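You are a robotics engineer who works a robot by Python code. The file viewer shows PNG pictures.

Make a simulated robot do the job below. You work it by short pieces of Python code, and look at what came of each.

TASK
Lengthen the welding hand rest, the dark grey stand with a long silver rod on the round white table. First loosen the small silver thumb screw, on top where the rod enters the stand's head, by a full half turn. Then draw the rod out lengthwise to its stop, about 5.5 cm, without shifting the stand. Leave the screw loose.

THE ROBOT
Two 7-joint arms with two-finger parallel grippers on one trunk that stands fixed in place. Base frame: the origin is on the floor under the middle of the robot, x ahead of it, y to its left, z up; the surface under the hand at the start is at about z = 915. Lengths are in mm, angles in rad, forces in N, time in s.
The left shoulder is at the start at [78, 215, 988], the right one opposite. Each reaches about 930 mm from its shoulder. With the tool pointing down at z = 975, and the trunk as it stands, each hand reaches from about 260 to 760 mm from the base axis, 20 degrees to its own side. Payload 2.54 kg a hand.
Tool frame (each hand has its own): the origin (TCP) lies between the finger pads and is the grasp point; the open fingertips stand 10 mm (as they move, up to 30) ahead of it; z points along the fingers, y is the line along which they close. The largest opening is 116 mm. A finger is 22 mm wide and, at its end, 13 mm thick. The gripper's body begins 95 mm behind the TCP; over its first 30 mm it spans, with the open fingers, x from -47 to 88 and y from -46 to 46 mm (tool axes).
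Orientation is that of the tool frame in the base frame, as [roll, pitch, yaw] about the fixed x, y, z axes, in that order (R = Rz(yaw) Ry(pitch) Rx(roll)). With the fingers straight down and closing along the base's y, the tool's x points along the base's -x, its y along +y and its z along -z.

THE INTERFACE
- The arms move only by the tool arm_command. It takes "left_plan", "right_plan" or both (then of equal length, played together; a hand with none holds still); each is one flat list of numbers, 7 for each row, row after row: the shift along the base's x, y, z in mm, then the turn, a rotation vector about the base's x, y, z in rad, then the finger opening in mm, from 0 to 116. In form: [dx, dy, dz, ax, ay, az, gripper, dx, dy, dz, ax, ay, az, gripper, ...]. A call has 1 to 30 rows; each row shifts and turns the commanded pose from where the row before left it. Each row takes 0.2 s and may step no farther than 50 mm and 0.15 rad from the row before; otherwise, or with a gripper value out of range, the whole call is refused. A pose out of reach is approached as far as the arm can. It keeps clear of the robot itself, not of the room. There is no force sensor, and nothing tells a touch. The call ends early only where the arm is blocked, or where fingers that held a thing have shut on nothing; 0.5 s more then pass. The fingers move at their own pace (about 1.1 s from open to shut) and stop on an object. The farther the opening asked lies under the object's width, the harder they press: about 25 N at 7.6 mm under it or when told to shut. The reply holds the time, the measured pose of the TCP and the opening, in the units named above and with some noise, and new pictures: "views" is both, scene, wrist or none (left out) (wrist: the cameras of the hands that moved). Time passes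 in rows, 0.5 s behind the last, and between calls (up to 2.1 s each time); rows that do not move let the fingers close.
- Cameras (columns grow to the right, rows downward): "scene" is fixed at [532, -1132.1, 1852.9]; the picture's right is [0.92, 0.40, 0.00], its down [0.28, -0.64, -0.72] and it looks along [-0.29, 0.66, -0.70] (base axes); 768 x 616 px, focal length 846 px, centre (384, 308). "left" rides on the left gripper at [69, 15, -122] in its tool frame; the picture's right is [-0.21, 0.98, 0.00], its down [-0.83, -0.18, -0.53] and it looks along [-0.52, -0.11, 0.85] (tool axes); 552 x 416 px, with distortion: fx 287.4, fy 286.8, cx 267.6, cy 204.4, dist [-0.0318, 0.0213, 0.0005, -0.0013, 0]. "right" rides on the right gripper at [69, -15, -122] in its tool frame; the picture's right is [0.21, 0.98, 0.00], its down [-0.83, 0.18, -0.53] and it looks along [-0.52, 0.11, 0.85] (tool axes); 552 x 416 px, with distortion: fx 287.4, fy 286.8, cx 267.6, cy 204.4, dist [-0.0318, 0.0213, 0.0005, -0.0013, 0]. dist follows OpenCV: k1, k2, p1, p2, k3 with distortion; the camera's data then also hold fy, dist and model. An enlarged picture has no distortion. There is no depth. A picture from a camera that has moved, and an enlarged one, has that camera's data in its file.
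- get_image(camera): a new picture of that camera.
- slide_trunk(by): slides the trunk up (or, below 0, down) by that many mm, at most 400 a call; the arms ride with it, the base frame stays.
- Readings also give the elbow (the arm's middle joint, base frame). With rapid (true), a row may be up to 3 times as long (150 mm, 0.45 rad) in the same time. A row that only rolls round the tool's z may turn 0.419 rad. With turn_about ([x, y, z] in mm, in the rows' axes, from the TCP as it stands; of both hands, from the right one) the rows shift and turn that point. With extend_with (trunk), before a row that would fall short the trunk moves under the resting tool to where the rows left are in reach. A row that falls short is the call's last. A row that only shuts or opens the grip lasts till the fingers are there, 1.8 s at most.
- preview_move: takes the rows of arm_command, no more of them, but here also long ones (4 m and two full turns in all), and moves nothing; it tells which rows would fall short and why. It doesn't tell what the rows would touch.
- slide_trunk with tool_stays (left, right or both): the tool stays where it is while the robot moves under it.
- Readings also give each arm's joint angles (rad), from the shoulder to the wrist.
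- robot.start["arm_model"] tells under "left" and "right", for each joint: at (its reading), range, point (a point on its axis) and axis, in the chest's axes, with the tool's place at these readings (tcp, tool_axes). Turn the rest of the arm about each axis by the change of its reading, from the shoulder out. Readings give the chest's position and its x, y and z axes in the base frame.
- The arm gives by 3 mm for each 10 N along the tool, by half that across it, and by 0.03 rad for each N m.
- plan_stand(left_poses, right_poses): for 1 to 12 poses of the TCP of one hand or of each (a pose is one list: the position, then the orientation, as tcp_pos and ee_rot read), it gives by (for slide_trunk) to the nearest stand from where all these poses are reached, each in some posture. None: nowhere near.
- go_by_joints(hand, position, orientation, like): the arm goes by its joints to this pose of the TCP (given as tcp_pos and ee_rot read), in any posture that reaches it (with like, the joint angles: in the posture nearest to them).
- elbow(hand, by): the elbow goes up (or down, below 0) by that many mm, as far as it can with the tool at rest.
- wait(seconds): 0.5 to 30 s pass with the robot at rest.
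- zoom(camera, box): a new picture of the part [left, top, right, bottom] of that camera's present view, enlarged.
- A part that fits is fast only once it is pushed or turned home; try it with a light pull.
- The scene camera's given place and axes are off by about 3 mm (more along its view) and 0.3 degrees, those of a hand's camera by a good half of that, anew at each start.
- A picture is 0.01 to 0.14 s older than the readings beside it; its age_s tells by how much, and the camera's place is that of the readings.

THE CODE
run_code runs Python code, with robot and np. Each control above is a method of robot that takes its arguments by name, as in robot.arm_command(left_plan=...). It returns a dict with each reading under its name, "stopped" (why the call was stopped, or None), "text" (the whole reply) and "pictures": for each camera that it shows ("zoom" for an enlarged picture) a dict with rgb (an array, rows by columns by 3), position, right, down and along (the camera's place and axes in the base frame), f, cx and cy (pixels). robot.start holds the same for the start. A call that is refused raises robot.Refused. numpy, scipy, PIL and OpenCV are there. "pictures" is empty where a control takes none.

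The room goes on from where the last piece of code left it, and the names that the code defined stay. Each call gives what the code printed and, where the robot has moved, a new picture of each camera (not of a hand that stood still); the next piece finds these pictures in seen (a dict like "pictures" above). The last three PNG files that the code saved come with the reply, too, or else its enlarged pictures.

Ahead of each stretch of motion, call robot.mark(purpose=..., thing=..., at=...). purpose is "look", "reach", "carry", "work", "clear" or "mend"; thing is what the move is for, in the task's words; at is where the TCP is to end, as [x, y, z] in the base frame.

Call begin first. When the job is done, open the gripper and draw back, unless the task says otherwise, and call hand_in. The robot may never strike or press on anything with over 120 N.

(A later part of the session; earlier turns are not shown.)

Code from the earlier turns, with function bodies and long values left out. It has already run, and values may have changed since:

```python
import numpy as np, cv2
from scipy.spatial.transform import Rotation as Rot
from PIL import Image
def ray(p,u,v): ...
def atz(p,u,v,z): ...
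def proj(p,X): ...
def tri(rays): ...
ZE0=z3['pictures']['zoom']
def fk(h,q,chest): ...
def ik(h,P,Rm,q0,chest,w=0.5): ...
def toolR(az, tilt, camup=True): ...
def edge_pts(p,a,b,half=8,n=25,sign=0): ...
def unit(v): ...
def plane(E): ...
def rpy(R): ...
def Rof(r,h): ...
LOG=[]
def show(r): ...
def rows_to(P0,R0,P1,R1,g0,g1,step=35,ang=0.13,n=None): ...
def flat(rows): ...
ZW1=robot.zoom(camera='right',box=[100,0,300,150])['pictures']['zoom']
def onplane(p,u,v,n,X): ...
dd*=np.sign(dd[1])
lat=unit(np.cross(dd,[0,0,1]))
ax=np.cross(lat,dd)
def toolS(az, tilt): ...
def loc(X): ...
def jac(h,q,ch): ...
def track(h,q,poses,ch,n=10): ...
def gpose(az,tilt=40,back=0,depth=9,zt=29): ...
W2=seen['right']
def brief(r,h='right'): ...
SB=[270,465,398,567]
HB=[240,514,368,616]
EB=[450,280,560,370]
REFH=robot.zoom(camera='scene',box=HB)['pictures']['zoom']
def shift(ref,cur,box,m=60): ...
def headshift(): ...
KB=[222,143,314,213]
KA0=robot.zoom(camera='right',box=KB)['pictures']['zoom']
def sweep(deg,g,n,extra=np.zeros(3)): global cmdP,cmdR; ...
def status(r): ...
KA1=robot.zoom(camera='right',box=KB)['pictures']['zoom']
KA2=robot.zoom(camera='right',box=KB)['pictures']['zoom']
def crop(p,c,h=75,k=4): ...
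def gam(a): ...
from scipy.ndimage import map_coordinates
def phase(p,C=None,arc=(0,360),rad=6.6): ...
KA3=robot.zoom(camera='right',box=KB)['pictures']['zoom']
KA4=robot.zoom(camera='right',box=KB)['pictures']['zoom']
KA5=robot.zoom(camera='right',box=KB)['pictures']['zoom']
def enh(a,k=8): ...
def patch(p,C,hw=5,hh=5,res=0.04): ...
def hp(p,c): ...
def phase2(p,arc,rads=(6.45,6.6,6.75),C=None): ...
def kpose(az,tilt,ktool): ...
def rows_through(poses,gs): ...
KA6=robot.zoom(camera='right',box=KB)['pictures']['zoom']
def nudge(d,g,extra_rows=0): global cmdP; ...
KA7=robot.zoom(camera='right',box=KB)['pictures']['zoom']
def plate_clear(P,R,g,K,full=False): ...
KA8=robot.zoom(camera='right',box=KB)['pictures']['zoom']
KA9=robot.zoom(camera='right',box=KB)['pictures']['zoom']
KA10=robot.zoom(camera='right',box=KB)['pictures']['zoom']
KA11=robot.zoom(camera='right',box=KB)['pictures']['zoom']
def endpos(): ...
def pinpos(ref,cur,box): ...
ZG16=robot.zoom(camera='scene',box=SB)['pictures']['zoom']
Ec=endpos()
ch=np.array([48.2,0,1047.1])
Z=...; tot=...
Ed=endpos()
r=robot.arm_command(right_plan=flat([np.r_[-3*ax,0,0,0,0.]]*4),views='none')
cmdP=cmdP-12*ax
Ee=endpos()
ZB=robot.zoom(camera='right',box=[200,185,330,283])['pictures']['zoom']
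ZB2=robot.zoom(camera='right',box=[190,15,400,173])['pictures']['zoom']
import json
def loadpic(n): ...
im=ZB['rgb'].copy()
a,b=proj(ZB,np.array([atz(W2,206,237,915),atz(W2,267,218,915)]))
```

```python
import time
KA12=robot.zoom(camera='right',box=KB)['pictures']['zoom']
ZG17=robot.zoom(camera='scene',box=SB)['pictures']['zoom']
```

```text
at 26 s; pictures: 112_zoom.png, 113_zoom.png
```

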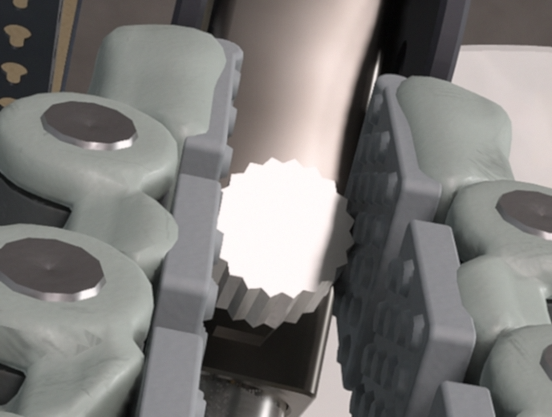

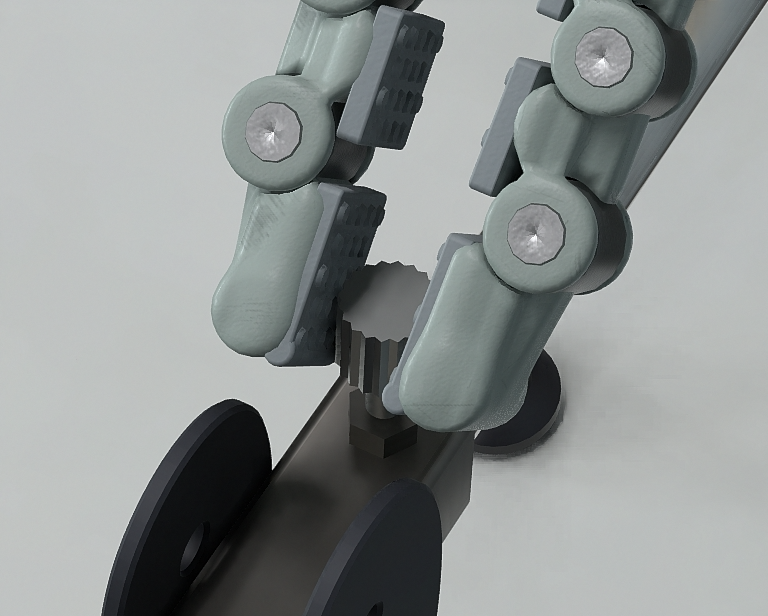

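```python
from scipy.optimize import minimize
def knobfit(p,Rn,uv0,dep0=158):
    g=cv2.GaussianBlur(np.sqrt(p['rgb'].astype(np.float32).mean(2)),(0,0),0.8)
    gx=cv2.Sobel(g,cv2.CV_32F,1,0);gy=cv2.Sobel(g,cv2.CV_32F,0,1)
    m=np.hypot(gx,gy);sc=np.tanh(m/4)/(m+1e-6);gx*=sc;gy*=sc
    fw=Rn[:,2]-ax*(Rn[:,2]@ax);a0=np.degrees(np.arctan2(fw@dd,fw@lat))
    fr=np.linspace(.15,.85,5)
    def pts(x):
        o,d=ray(p,x[0],x[1]);C=o+d*x[2]
        th=x[3]+9*np.arange(41);rr=np.where(np.arange(41)%2==0,6.95,6.42)
        V=proj(p,C+rr[:,None]*(np.outer(np.cos(np.radians(th)),lat)+np.outer(np.sin(np.radians(th)),dd)))
        w=np.clip((np.abs(np.cos(np.radians(th[:-1]+4.5-a0)))-0.45)/0.2,0,1)
        return C,V,w
    def cost(x):
        C,V,w=pts(x);E=V[1:]-V[:-1];N=np.stack([-E[:,1],E[:,0]],1);N/=np.linalg.norm(N,axis=1)[:,None]
        S=V[:-1,None]+fr[None,:,None]*E[:,None]
        a=map_coordinates(gx,[S[...,1],S[...,0]],order=1)*N[:,:1]+map_coordinates(gy,[S[...,1],S[...,0]],order=1)*N[:,1:]
        return -(np.abs(a.mean(1))*w).sum()/w.sum()
    c=sorted([(cost([uv0[0]+du,uv0[1]+dv,dep0+dz,ph]),uv0[0]+du,uv0[1]+dv,dep0+dz,ph) for du in (-4,0,4) for dv in range(-12,13,2) for dz in (-3,3) for ph in range(0,18,3)])[:6]
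    b=min([minimize(cost,x[1:],method='Nelder-Mead',options=dict(initial_simplex=np.vstack([x[1:],x[1:]+np.eye(4)*1.5]),xatol=.02,fatol=1e-4)) for x in map(np.array,c)],key=lambda o:o.fun)
    C,V,w=pts(b.x)
    return dict(uv=b.x[:2],dep=b.x[2],ph=b.x[3]%18,score=-b.fun,C=C,V=V)
def Rcam(p):  # tool axes from the right hand camera's axes
    M=np.stack([p['right'],p['down'],p['along']],1);return M@MC
MC=np.stack([KA12['right'],KA12['down'],KA12['along']],1).T@Rof(r,'right')
for nm,p,uv in [('0',KA0,(281,211)),('1',KA1,(278,221)),('2',KA2,(280,214)),('3',KA3,(278,217)),('4',KA4,(280,215)),('5',KA5,(270,211)),('6',KA6,(301,202)),('7',KA7,(282,197)),('8',KA8,(286,199)),('9',KA9,(284,208)),('10',KA10,(284,206)),('11',KA11,(281,229)),('12',KA12,(282,226))]:
    k=knobfit(p,Rcam(p),uv);print(nm,k['uv'],round(k['dep'],1),round(k['ph'],2),round(k['score'],2),Rcam(p).T@(k['C']-p['position'])+[69,-15,-122])
Pn=np.array(r['right_tcp_pos']);Rn=Rof(r,'right')
X,e=tri([ray(KA12,*k['uv']),ray(ZG17,392,301)]);print('knob in tool',Rn.T@(X-Pn),X,e)
```

```text
0 [279.456 210.916] 165.0 17.99 0.86 [-4.603  1.701 25.513]
1 [277.063 220.693] 165.7 0.43 0.92 [-5.731  1.725 25.588]
2 [277.618 214.456] 166.2 0.95 0.82 [-5.472  1.719 26.406]
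3 [277.365 218.478] 166.3 1.33 0.81 [-5.792  1.761 26.227]
4 [277.931 215.173] 166.6 1.84 0.8 [-5.703  1.783 26.719]
5 [270.604 211.246] 165.9 1.77 0.77 [-5.237  0.951 26.336]
6 [300.603 202.348] 162.0 1.54 0.87 [-2.16   3.221 23.277]
7 [281.01  197.238] 161.1 1.42 0.86 [-1.737  1.204 22.691]
8 [286.166 198.007] 160.6 1.56 0.87 [-1.496  1.637 22.231]
9 [285.293 207.196] 160.6 1.58 0.81 [-2.229  1.707 21.754]
10 [284.522 205.327] 160.1 1.39 0.85 [-1.878  1.595 21.412]
11 [281.667 229.188] 159.8 2.42 0.81 [-3.611  1.663 19.873]
12 [282.007 226.774] 161.1 2.49 0.8 [-4.031  1.81  21.204]
knob in tool [-1.607  1.101 17.567] [ 349.289 -811.221 1267.135] [np.float64(1.3988683345867137), np.float64(1.3988683345866122)]
at 26 s; pictures: none, as the robot has not moved
```

```python
kt=np.array([-1.2,0,18.0]);kuv=k['uv']
def knob():
    global kuv
    p=robot.zoom(camera='right',box=KB)['pictures']['zoom'];k=knobfit(p,Rcam(p),kuv,162);kuv=k['uv'];k['p']=p
    print('  knob',k['uv'],round(k['dep'],1),'phase',round(k['ph'],2),'score',round(k['score'],2));return k
rows,P,R=sweep(5,0,30,extra=[1.2,0,2.5])
robot.mark(purpose='work',thing='thumb screw',at=[float(x) for x in P])
t0=time.time()
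r=robot.arm_command(right_plan=flat(rows),views='none');cmdP,cmdR=P,R;status(r);LOG.append(r);print(time.time()-t0)
k=knob();z=headshift();Ef=endpos()
```

```text
32.1 None right [348.7, -797.8, 1278.0] [3.095, -0.973, -1.463] 13.0 [2.372, 0.141, 1.374, 1.201, 0.846, 0.892, -0.059] [310.8, -284.0, 1299.0] [47.1, -0.1, 1046.7]
meas-cmd [-0.249 -0.07   1.319] knob pt [ 349.393 -811.995 1266.888] turn 30.098648183561586
11.997757196426392
  knob [282.319 226.849] 160.7 phase 4.52 score 0.77
head shift px (7.3/mm) (2, -9, 0.997) (6, -6, 0.996)
at 32 s; pictures: scene, right, 115_zoom.png, 116_zoom.png, 117_zoom.png
```

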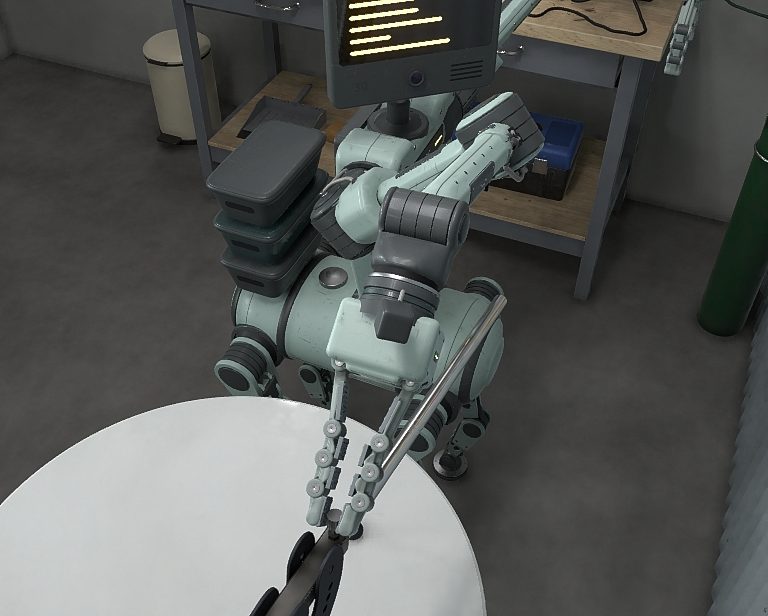

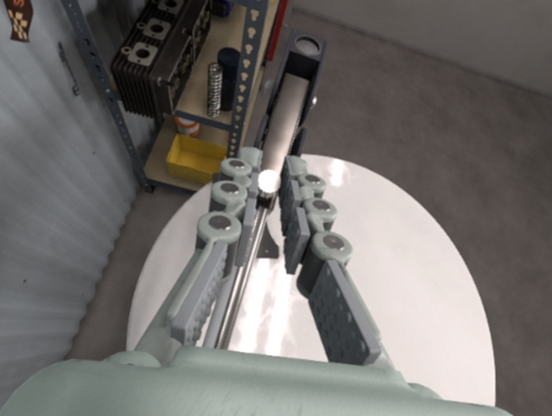

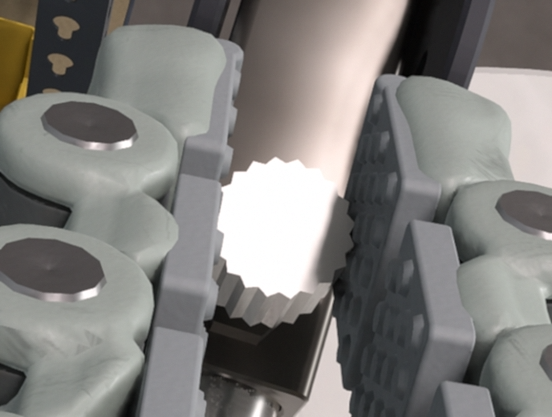

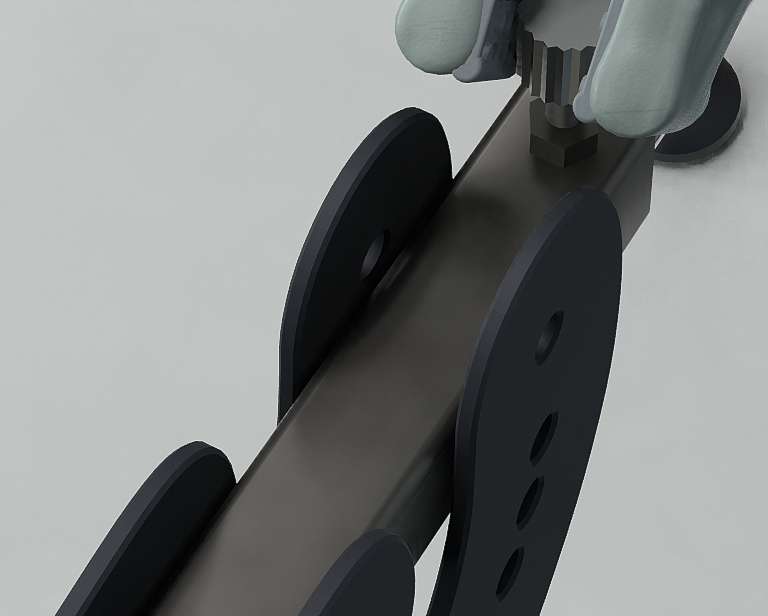

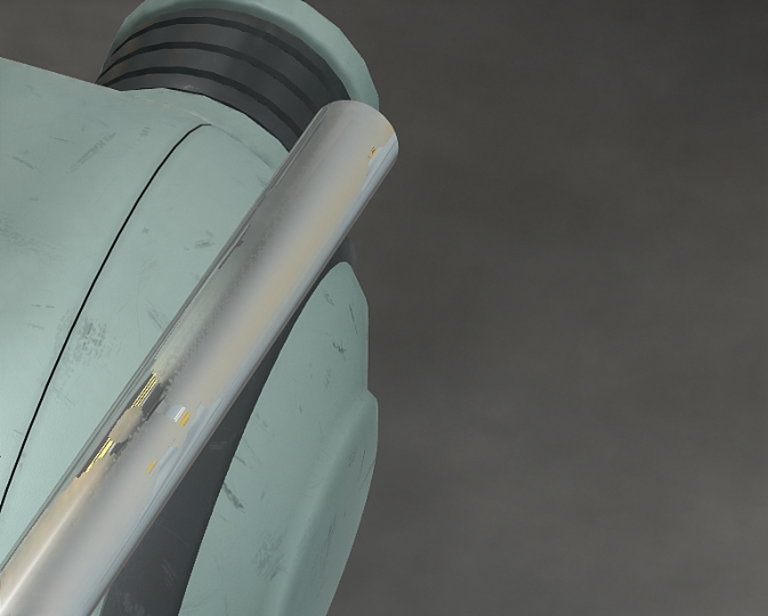

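```python
az=8.5;PH=k['ph']   # unwrapped phase
def step(deg,n=30,extra=np.zeros(3),g=0):
    global r,cmdP,cmdR,az,PH,k
    rows,P,R=sweep(deg,g,n,extra);t0=r['time']
    r=robot.arm_command(right_plan=flat(rows),views='none');cmdP,cmdR=P,R;az+=deg;LOG.append(r)
    k=knob();d=(k['ph']-PH+4)%18-4;PH+=d
    Pn=np.array(r['right_tcp_pos']);Rn=Rof(r,'right')
    print(r['time'],r['stopped'],'az',round(az,1),'knob +',round(d,2),'rate',round(d/(r['time']-t0),2),'total',round(PH,1),'w',r['right_width'],'err',Pn-cmdP,'pt',Pn+Rn@kt,'clear',plate_clear(Pn,Rn,13.4,Pn+Rn@kt))
    return d
robot.mark(purpose='work',thing='thumb screw',at=[float(x) for x in sweep(21,0,1)[1]])
for i in range(7):
    d=step(3.0)
    if d>2.7 or r['stopped']:break
z=headshift();Ef=endpos()
```

```text
knob [282.307 227.332] 160.6 phase 6.16 score 0.82
38.3 None az 11.5 knob + 1.64 rate 0.26 total 6.2 w 13.0 err [-0.031 -0.006  0.899] pt [ 349.628 -811.956 1266.497] clear [4.7, 8.2]
  knob [282.514 227.518] 160.3 phase 7.93 score 0.85
44.4 None az 14.5 knob + 1.77 rate 0.29 total 7.9 w 13.0 err [-0.117 -0.61   0.073] pt [ 349.467 -812.597 1265.699] clear [4.1, 8.5]
  knob [282.879 226.618] 160.4 phase 9.44 score 0.89
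50.6 None az 17.5 knob + 1.51 rate 0.24 total 9.4 w 13.4 err [ 0.691 -0.382 -0.058] pt [ 350.32  -812.298 1265.478] clear [3.3, 8.7]
  knob [283.286 224.794] 160.8 phase 10.98 score 0.88
56.8 None az 20.5 knob + 1.54 rate 0.25 total 11.0 w 13.4 err [ 0.591 -0.023 -0.396] pt [ 350.165 -811.993 1265.184] clear [2.7, 9.0]
  knob [282.877 224.381] 160.6 phase 12.2 score 0.88
63.0 None az 23.5 knob + 1.23 rate 0.2 total 12.2 w 13.4 err [ 1.182  0.166 -0.539] pt [ 350.807 -811.792 1265.033] clear [1.9, 9.5]
  knob [283.465 223.204] 160.5 phase 13.15 score 0.88
69.3 None az 26.5 knob + 0.94 rate 0.15 total 13.1 w 13.4 err [3.962 1.586 0.813] pt [ 353.63  -810.318 1266.328] clear [1.3, 9.9]
  knob [283.598 221.831] 160.4 phase 15.07 score 0.85
75.7 None az 29.5 knob + 1.92 rate 0.3 total 15.1 w 13.4 err [4.229 1.735 0.559] pt [ 353.91  -810.233 1266.149] clear [0.7, 10.4]
head shift px (7.3/mm) (26, -5, 0.999) (26, -7, 1.0)
at 76 s; pictures: scene, right, 132_zoom.png, 133_zoom.png, 134_zoom.png
```

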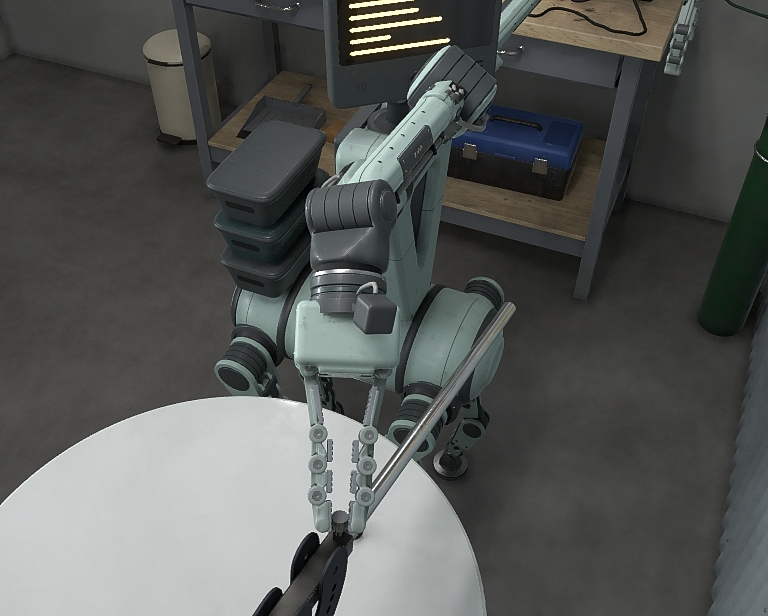

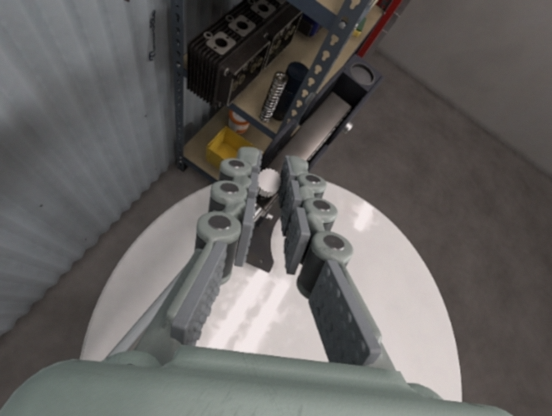

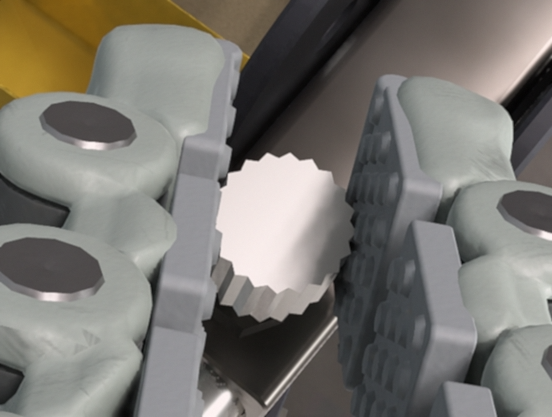

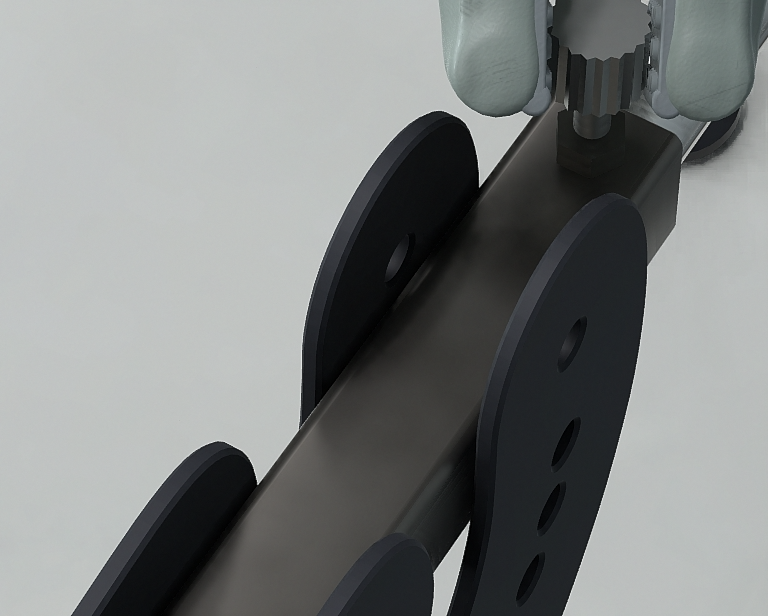

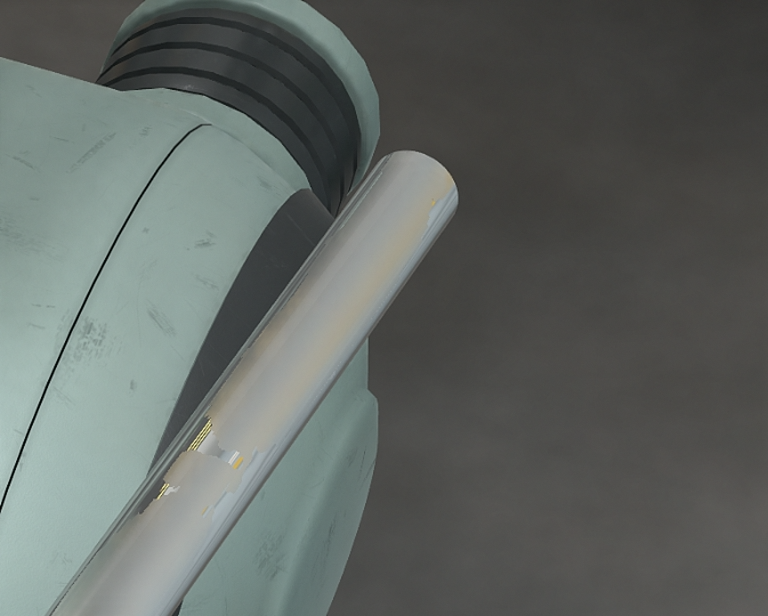

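```python
for r_ in LOG[3:]:
    q=np.array(r_['right_joint angles']);c=np.array(r_['chest position']);A=np.array(r_['chest axes']).T
    p0=fk('right',q,np.zeros(3))[0]
    print(r_['time'],r_['chest position'],A[2,:2]*1000,r_['left_tcp_pos'],'tcp-fk',np.array(r_['right_tcp_pos'])-(A@p0+c),np.array(r_['right_tcp_pos'])-(p0+ch),q)
ZB=robot.zoom(camera='right',box=[200,195,330,293])['pictures']['zoom']
im=ZB['rgb'].copy()
BASE=np.array([atz(ZW1,*uv,917) for uv in [(310,298),(485,266),(483,235),(452,251),(336,273)]]);print(BASE)
for u in proj(ZB,BASE):cv2.circle(im,tuple(int(round(k)) for k in u),2,(255,0,0),-1)
im2=cv2.resize(W2['rgb'][150:254,170:308],None,fx=4,fy=4,interpolation=cv2.INTER_CUBIC)
for u in proj(W2,BASE):cv2.circle(im2,tuple(int(round(k)) for k in (u-[170,150]+.5)*4),2,(255,0,0),-1)
Image.fromarray(np.hstack([im[:416],im2])).save('a.png')
```

```text
8.6 [48.3, -0.3, 1047.1] [-0.1  0.1] [467.5, 215.1, 1203.5] tcp-fk [0.329 1.268 0.374] [0.452 0.945 0.263] [2.257 0.29  1.323 0.803 0.501 1.237 0.724]
9.3 [48.2, -0.2, 1047.1] [-0.1  0. ] [467.5, 215.2, 1203.5] tcp-fk [0.441 1.199 0.04 ] [0.464 0.999 0.009] [2.257 0.29  1.323 0.803 0.501 1.236 0.724]
11.3 [46.7, 0.2, 1046.5] [0.4 0.4] [467.1, 214.8, 1203.8] tcp-fk [-0.21  -0.706  0.708] [-1.803 -0.599 -0.09 ] [ 2.567  0.12   1.593  1.223  0.564  0.778 -0.026]
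13.0 [47.1, 0.3, 1046.4] [-0.2  0.2] [467.6, 214.9, 1203.5] tcp-fk [ 0.09  -1.295 -0.045] [-0.963 -1.042 -0.963] [ 2.829  0.202  1.702  1.223  0.702  0.817 -0.665]
14.3 [48.4, 0.4, 1048.5] [-0.2  0.6] [467.9, 214.2, 1205.4] tcp-fk [-1.163 -1.314 -1.568] [-0.916 -1.055 -0.705] [ 2.848  0.232  1.686  1.192  0.766  0.88  -0.805]
15.6 [48.1, -0.8, 1047.7] [-0.1  0.5] [467.9, 214.4, 1205.3] tcp-fk [-0.315  0.596 -0.126] [-0.392 -0.322  0.045] [ 2.875  0.281  1.672  1.133  0.81   0.972 -0.932]
19.8 [49.0, 1.5, 1048.1] [-0.3 -0.6] [466.4, 215.0, 1204.6] tcp-fk [-1.757 -1.64   0.514] [-0.888 -0.002  1.901] [2.159 0.323 1.131 0.806 0.752 1.288 0.649]
22.0 [47.8, 0.1, 1046.9] [-0.1 -0.8] [466.6, 216.6, 1204.4] tcp-fk [-0.492 -0.134  0.553] [-0.87   0.148  0.961] [2.176 0.246 1.183 0.977 0.796 1.141 0.443]
22.7 [47.2, 0.1, 1047.6] [-0.2 -0.4] [467.2, 214.8, 1205.4] tcp-fk [ 0.926  0.496 -0.531] [-0.029  0.687  0.228] [2.15  0.297 1.138 0.871 0.768 1.237 0.599]
23.3 [47.1, 0.0, 1047.4] [-0.1 -0.3] [467.1, 214.7, 1205.4] tcp-fk [ 0.013 -0.433 -1.584] [-1.064 -0.364 -1.075] [2.328 0.15  1.342 1.176 0.827 0.922 0.051]
32.1 [47.1, -0.1, 1046.7] [ 0.3 -0.2] [466.5, 214.8, 1205.7] tcp-fk [1.041 0.774 1.279] [-0.128  0.72   1.129] [ 2.372  0.141  1.374  1.201  0.846  0.892 -0.059]
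38.3 [46.8, -0.0, 1046.7] [ 0.8 -0.4] [466.1, 215.0, 1205.9] tcp-fk [0.611 1.046 1.195] [-0.972  1.138  1.356] [ 2.403  0.138  1.398  1.216  0.859  0.874 -0.129]
44.4 [46.8, -0.0, 1046.8] [ 0.8 -0.4] [466.1, 214.9, 1205.9] tcp-fk [-0.503 -0.002 -0.013] [-2.087  0.09   0.248] [ 2.433  0.133  1.421  1.232  0.869  0.855 -0.201]
50.6 [46.8, 0.2, 1046.7] [ 0.9 -0.6] [466.1, 215.2, 1205.8] tcp-fk [-0.254 -0.409 -0.664] [-1.781 -0.041 -0.314] [ 2.47   0.134  1.445  1.239  0.876  0.848 -0.274]
56.8 [46.9, -0.0, 1046.7] [ 0.7 -0.5] [466.2, 215.0, 1205.8] tcp-fk [0.108 0.268 1.159] [-1.352  0.382  1.368] [ 2.501  0.133  1.468  1.257  0.887  0.831 -0.347]
63.0 [47.0, -0.2, 1046.7] [ 0.5 -0.2] [466.3, 214.8, 1205.8] tcp-fk [-0.439 -0.042  0.204] [-1.754 -0.196  0.113] [ 2.536  0.136  1.489  1.26   0.894  0.829 -0.415]
69.3 [47.3, -0.1, 1046.7] [ 0.2 -0.2] [466.7, 214.8, 1205.6] tcp-fk [1.353 0.933 1.403] [0.407 0.879 1.223] [ 2.573  0.143  1.511  1.26   0.899  0.831 -0.485]
75.7 [47.2, 0.2, 1046.7] [ 0.3 -0.7] [466.6, 215.2, 1205.6] tcp-fk [1.834 0.942 0.925] [0.766 1.303 1.174] [ 2.608  0.15   1.532  1.264  0.906  0.827 -0.553]
[[ 383.396 -837.473  917.   ]
 [ 265.897 -859.732  917.   ]
 [ 267.983 -881.758  917.   ]
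 [ 288.4   -870.513  917.   ]
 [ 366.588 -855.264  917.   ]]
at 76 s; pictures: a.png
```

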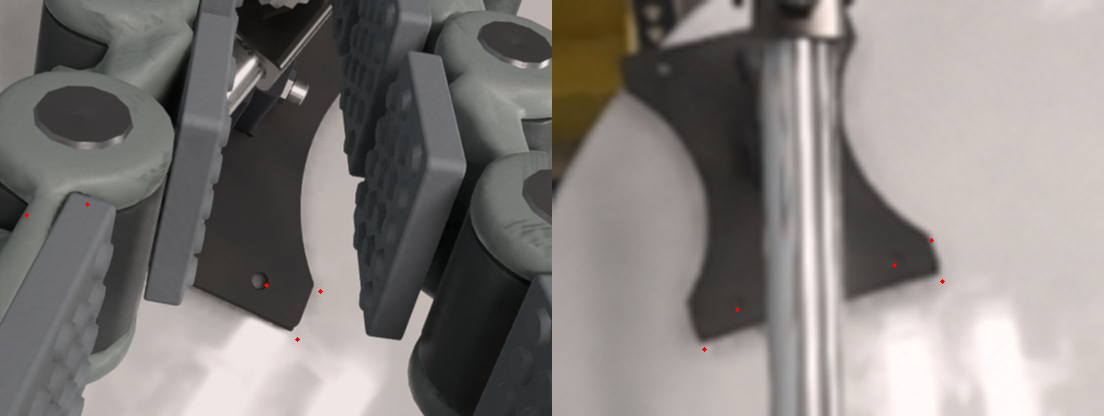

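```python
def sweep_roll(deg,roll,g,n,extra=np.zeros(3)):
    rows=[];P,R=cmdP.copy(),cmdR.copy()
    for i in range(n):
        w=unit(np.cross(R[:,1],ax))           # turning about this lifts the +y finger
        Rr=Rot.from_rotvec(ax*np.radians(deg)/n)*Rot.from_rotvec(w*np.radians(roll)/n)
        R2=Rr.as_matrix()@R;P2=P+R@kc-R2@kc+np.array(extra)/n
        rows.append(np.r_[P2-P,Rr.as_rotvec(),g]);P,R=P2,R2
    return rows,P,R
kc=kt-6*(cmdR.T@ax);print(kc)
rows,P,R=sweep_roll(8,20,0,8,[-3,-1.3,0]);print(R[:,1]@ax)
robot.mark(purpose='work',thing='thumb screw',at=[float(x) for x in P])
r=robot.arm_command(right_plan=flat(rows),views='none');cmdP,cmdR=P,R;az+=8;kt=kc.copy();LOG.append(r);status(r)
k=knob();z=headshift();Ef=endpos()
```

```text
[-5.443  0.    22.243]
0.3420201433256681
77.6 None right [351.8, -796.9, 1274.3] [2.447, -0.823, -0.495] 16.4 [2.557, 0.094, 1.562, 1.328, 0.798, 0.695, -0.773] [273.1, -269.9, 1334.3] [48.2, 1.0, 1047.8]
meas-cmd [ 5.913  0.618 -0.898] knob pt [ 352.806 -813.622 1258.688] turn 59.244722321599916
  knob [294.678 213.817] 158.3 phase 8.83 score 0.3
head shift px (7.3/mm) (26, -5, 0.999) (26, -7, 1.0)
at 78 s; pictures: scene, right, 138_zoom.png, 139_zoom.png, 140_zoom.png
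```

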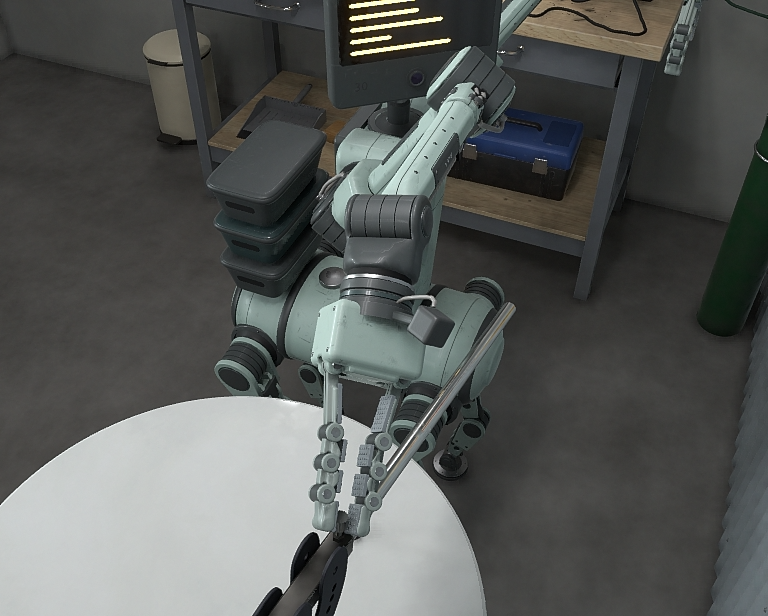

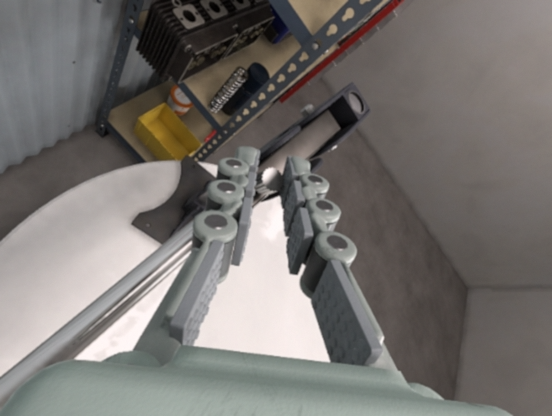

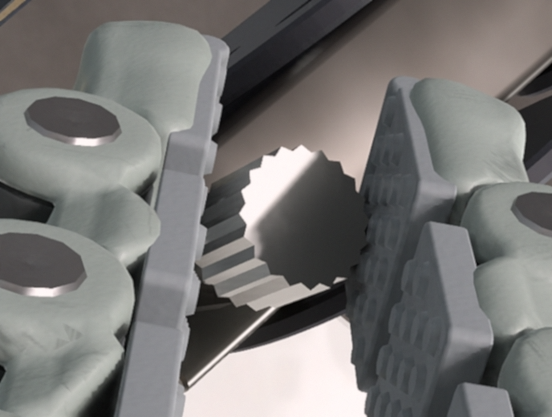

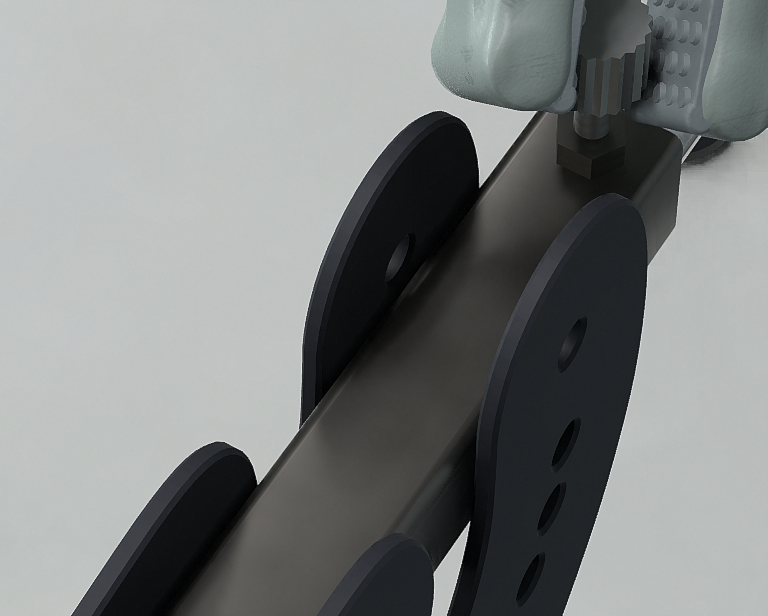

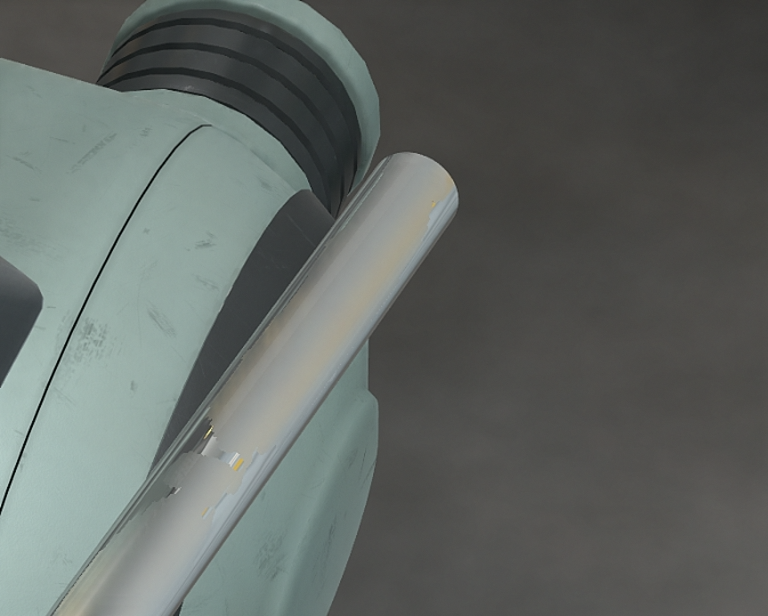

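```python
kuv=np.array([305,216.]);k=knob();print('was',PH)
PH+=(k['ph']-PH+4)%18-4
robot.mark(purpose='work',thing='thumb screw',at=[float(x) for x in sweep(6,0,1,[5,0.8,0])[1]])
step(6.0,30,extra=[5,0.8,0])
z=headshift()
```

```text
knob [305.182 216.347] 160.8 phase 15.91 score 0.85
was 15.067762544336713
  knob [305.545 218.372] 160.9 phase 15.8 score 0.8
83.8 None az 43.5 knob + -0.1 rate -0.02 total 15.8 w 16.2 err [ 1.128  1.692 -1.148] pt [ 352.675 -811.767 1258.429] clear [6.4, 14.6]
head shift px (7.3/mm) (35, -2, 0.997) (33, -5, 0.999)
at 84 s; pictures: scene, right, 142_zoom.png, 144_zoom.png, 145_zoom.png
```

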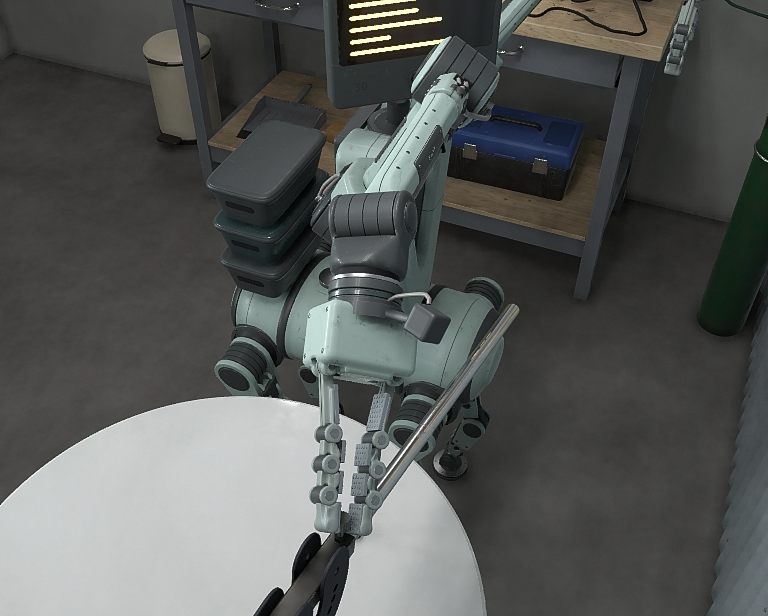

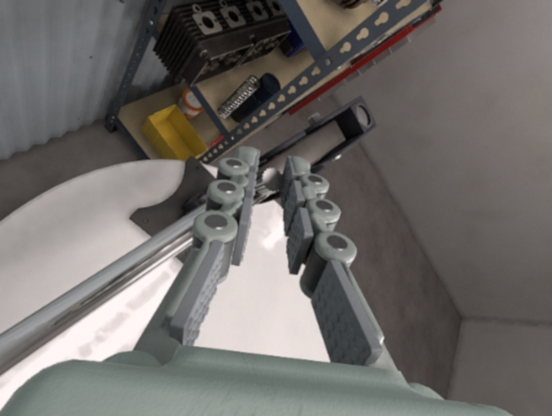

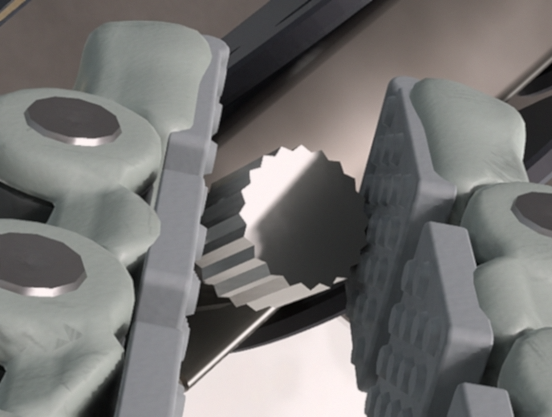

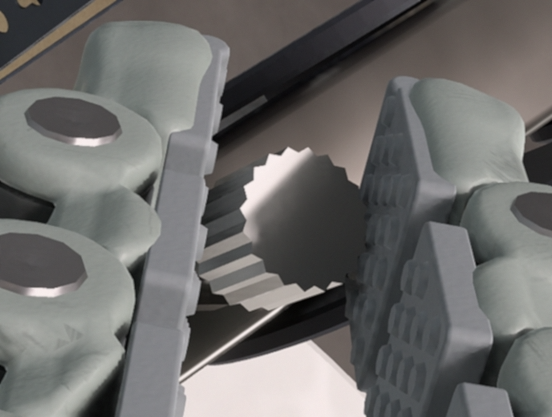

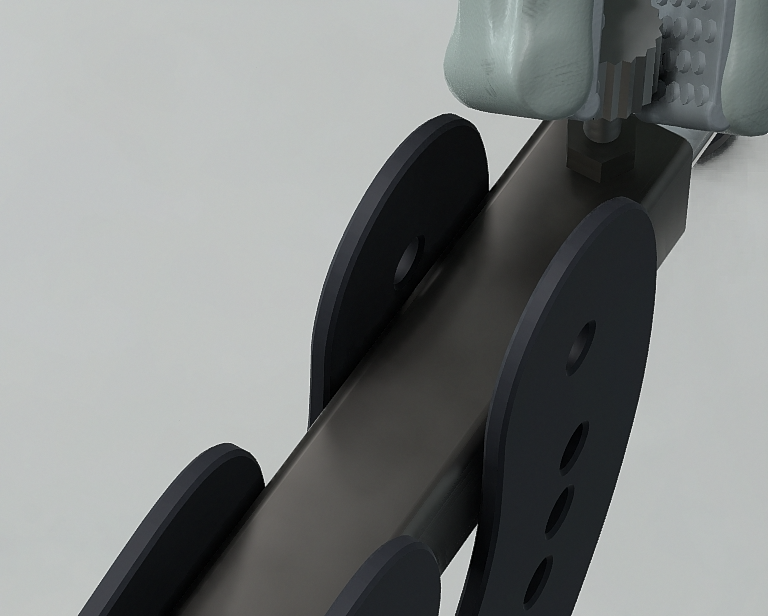

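```python
def rodend():
    z=robot.zoom(camera='scene',box=EB)['pictures']['zoom']
    g=lambda p:cv2.GaussianBlur(p['rgb'].astype(np.float32),(0,0),1.5)
    def feat(p):
        a=g(p);l=a.mean(2);return (np.clip((l-75)/30,0,1)*np.clip((a[...,0]-a[...,1]+11)/4,0,1)).astype(np.float32)
    T=feat(ZE0)[140:250,335:445];c=cv2.matchTemplate(feat(z),T,cv2.TM_CCOEFF_NORMED);j,i=np.unravel_index(c.argmax(),c.shape)
    return int(i-335),int(j-140),round(float(c.max()),2)
def stand():
    z=robot.zoom(camera='scene',box=HB)['pictures']['zoom']
    a=shift(REFH,z,(265,170,400,400),90);b=shift(REFH,z,(50,430,240,580),90);e=rodend()
    print('  stand',a,b,e);return a,b,e
stand()
robot.mark(purpose='work',thing='thumb screw',at=[float(x) for x in sweep(15,0,1,[-2,-0.5,0])[1]])
for i in range(5):
    d=step(3.0,extra=[-2,-0.5,0] if i==0 else [0,0,0]);stand()
    if d>2.8 or r['stopped']:break
```

```text
stand (34, -1, 0.999) (33, -5, 0.999) (55, 8, 0.95)
  knob [305.997 214.433] 160.7 phase 15.28 score 0.81
89.8 None az 46.5 knob + -0.53 rate -0.09 total 15.3 w 16.2 err [ 3.527  2.134 -1.784] pt [ 353.125 -811.82  1257.791] clear [5.9, 15.1]
  stand (33, 1, 1.0) (32, -3, 0.999) (-334, 256, 0.99)
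  knob [306.318 211.314] 161.0 phase 16.16 score 0.84
95.9 None az 49.5 knob + 0.89 rate 0.15 total 16.2 w 16.2 err [ 2.517  1.712 -1.526] pt [ 352.031 -812.283 1258.07 ] clear [5.6, 15.4]
  stand (23, 2, 1.0) (23, 2, 1.0) (100, 107, 1.0)
  knob [306.779 207.02 ] 160.9 phase 16.14 score 0.83
102.1 None az 52.5 knob + -0.02 rate -0.0 total 16.1 w 16.2 err [ 2.997  2.124 -1.674] pt [ 352.461 -811.868 1257.898] clear [5.2, 15.8]
  stand (28, 6, 1.0) (29, 6, 0.999) (81, 132, 1.0)
  knob [306.597 202.615] 161.2 phase 17.44 score 0.78
108.4 None az 55.5 knob + 1.29 rate 0.21 total 17.4 w 16.2 err [ 5.165  1.672 -1.329] pt [ 354.598 -812.407 1258.313] clear [5.0, 16.1]
  stand (46, 16, 0.998) (50, 16, 0.993) (96, 119, 1.0)
  knob [307.158 198.507] 161.5 phase 0.72 score 0.78
114.8 None az 58.5 knob + 1.28 rate 0.2 total 18.7 w 16.2 err [ 2.518  1.053 -1.59 ] pt [ 352.197 -812.999 1258.098] clear [4.8, 16.6]
  stand (41, 19, 0.997) (47, 23, 0.984) (-33, 21, 0.94)
at 115 s; pictures: scene, right, 166_zoom.png, 167_zoom.png, 168_zoom.png
```

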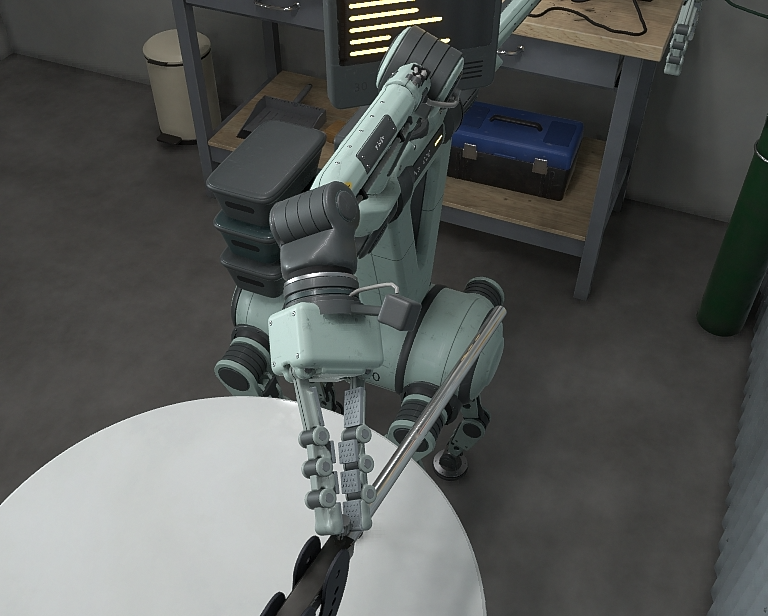

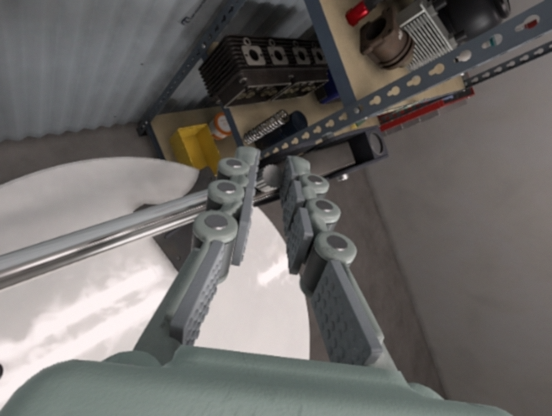

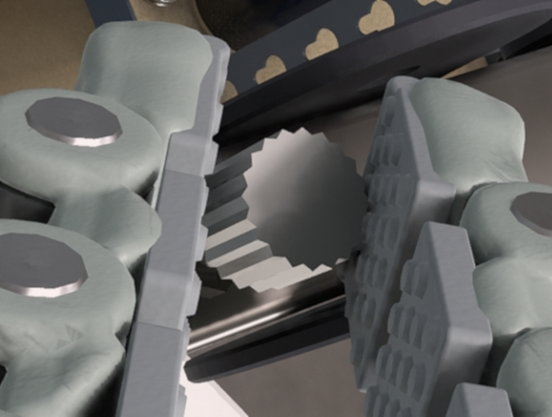

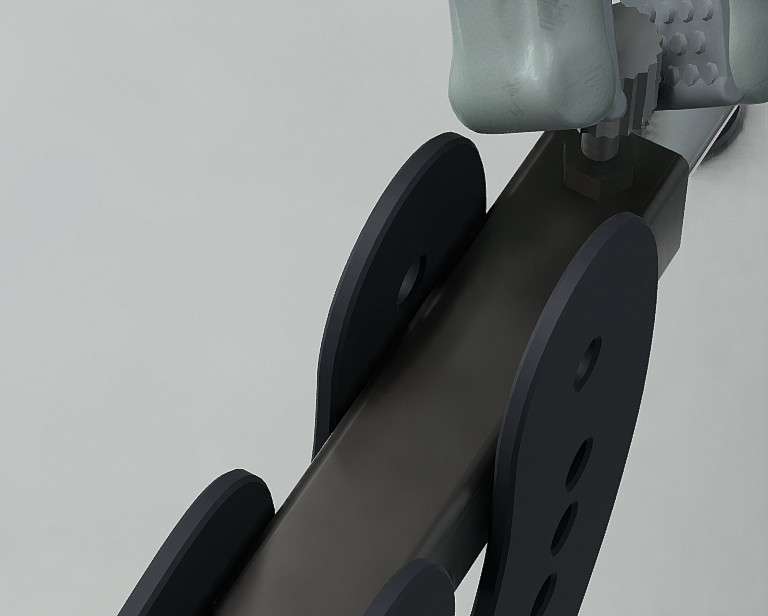

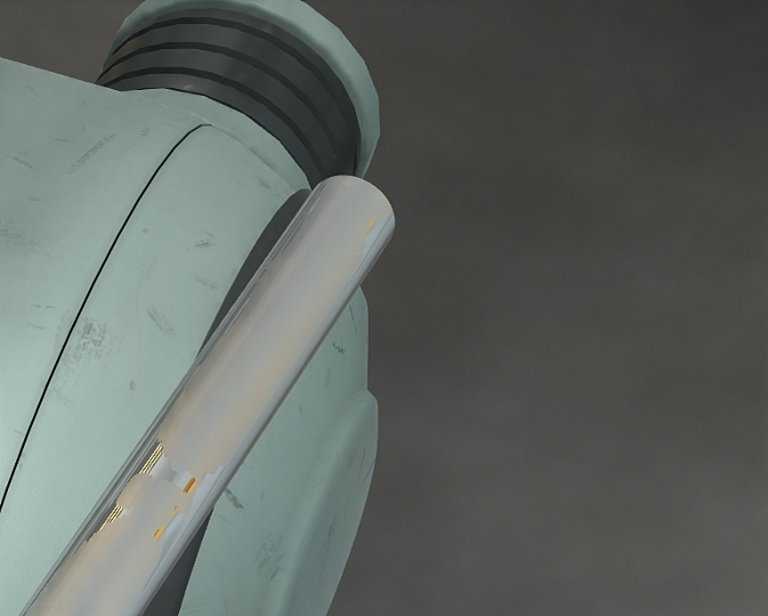

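```python
robot.mark(purpose='mend',thing='thumb screw',at=[float(x) for x in cmdP+[2,1,0]])
r=nudge([2,1,0],23.,2);status(r)
k=knob();a,b,e=stand()
```

```text
115.9 None right [351.1, -795.6, 1275.1] [2.405, -0.744, -0.107] 23.2 [2.731, 0.159, 1.621, 1.316, 0.953, 0.775, -1.304] [215.1, -287.0, 1360.6] [47.9, 0.8, 1048.1]
meas-cmd [ 5.018  1.853 -0.39 ] knob pt [ 356.617 -811.22  1259.291] turn 80.02455601471466
  knob [301.048 197.324] 161.3 phase 6.08 score 0.41
  stand (55, 27, 0.998) (52, 16, 0.994) (107, 101, 0.95)
at 116 s; pictures: scene, right, 171_zoom.png, 172_zoom.png, 173_zoom.png
```

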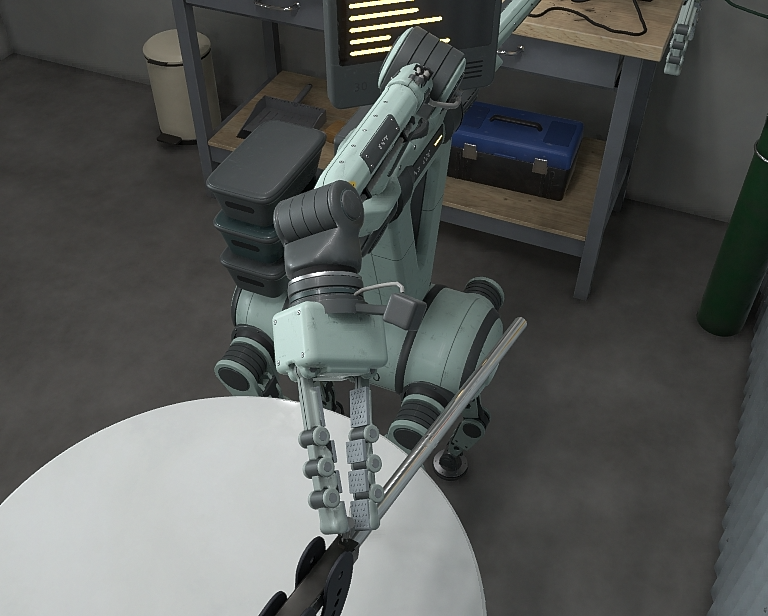

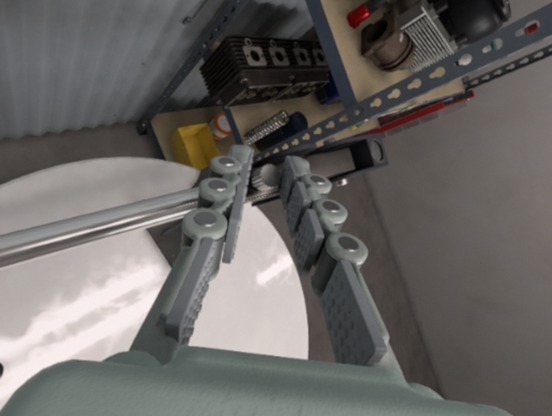

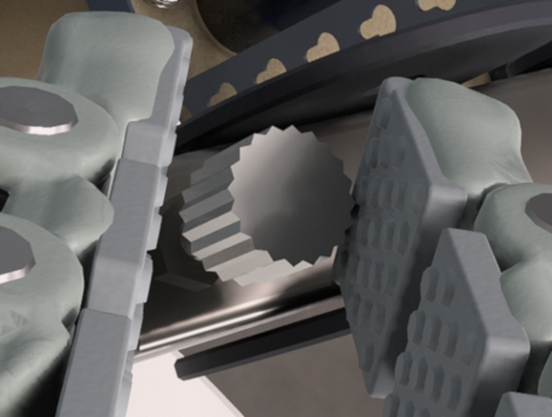

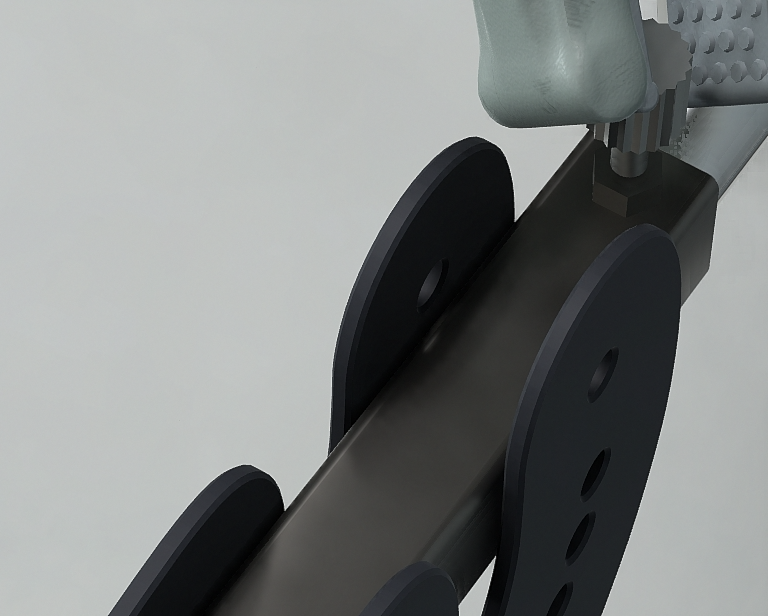

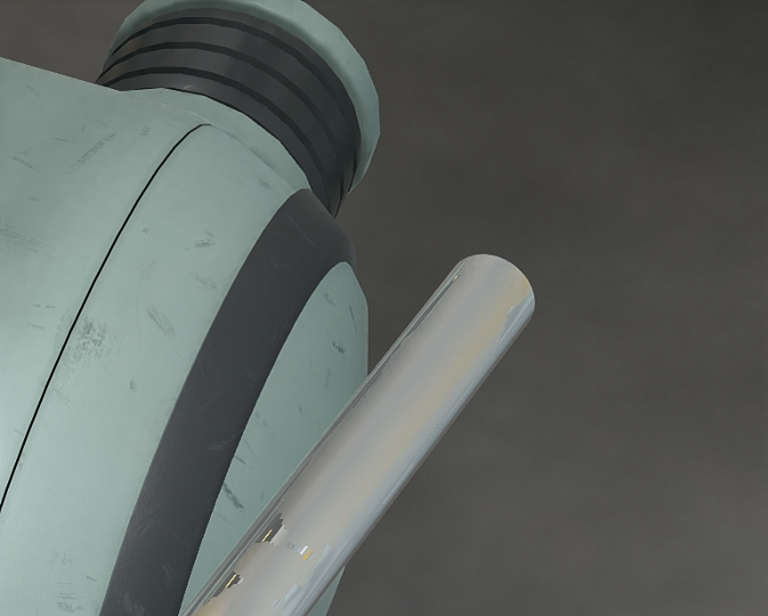

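```python
ZB=robot.zoom(camera='right',box=[100,180,230,278])['pictures']['zoom']
im=ZB['rgb'].copy()
for u in proj(ZB,BASE):cv2.circle(im,tuple(int(round(k)) for k in u),2,(255,0,0),-1)
ZB2=robot.zoom(camera='right',box=[290,120,400,203])['pictures']['zoom']
Image.fromarray(np.hstack([im[:416],ZB2['rgb'][:416]])).save('a.png')
print(proj(ZB,BASE))
stand()
ZG18=robot.zoom(camera='scene',box=[240,490,398,616])['pictures']['zoom']
Image.fromarray(ZG18['rgb']).save('b.png')
ims=[np.array(Image.open(f'pics/{n}_zoom.png').convert('RGB').resize((384,308))) for n in (148,152,156,160,164,168)]
Image.fromarray(np.vstack([np.hstack(ims[:3]),np.hstack(ims[3:])])).save('c.png')
```

```text
[[136.596 144.841]
 [318.903 410.61 ]
 [367.314 378.227]
 [321.324 343.725]
 [202.532 170.109]]
  stand (55, 27, 0.998) (52, 16, 0.994) (107, 101, 0.95)
at 116 s; pictures: a.png, b.png, c.png
```

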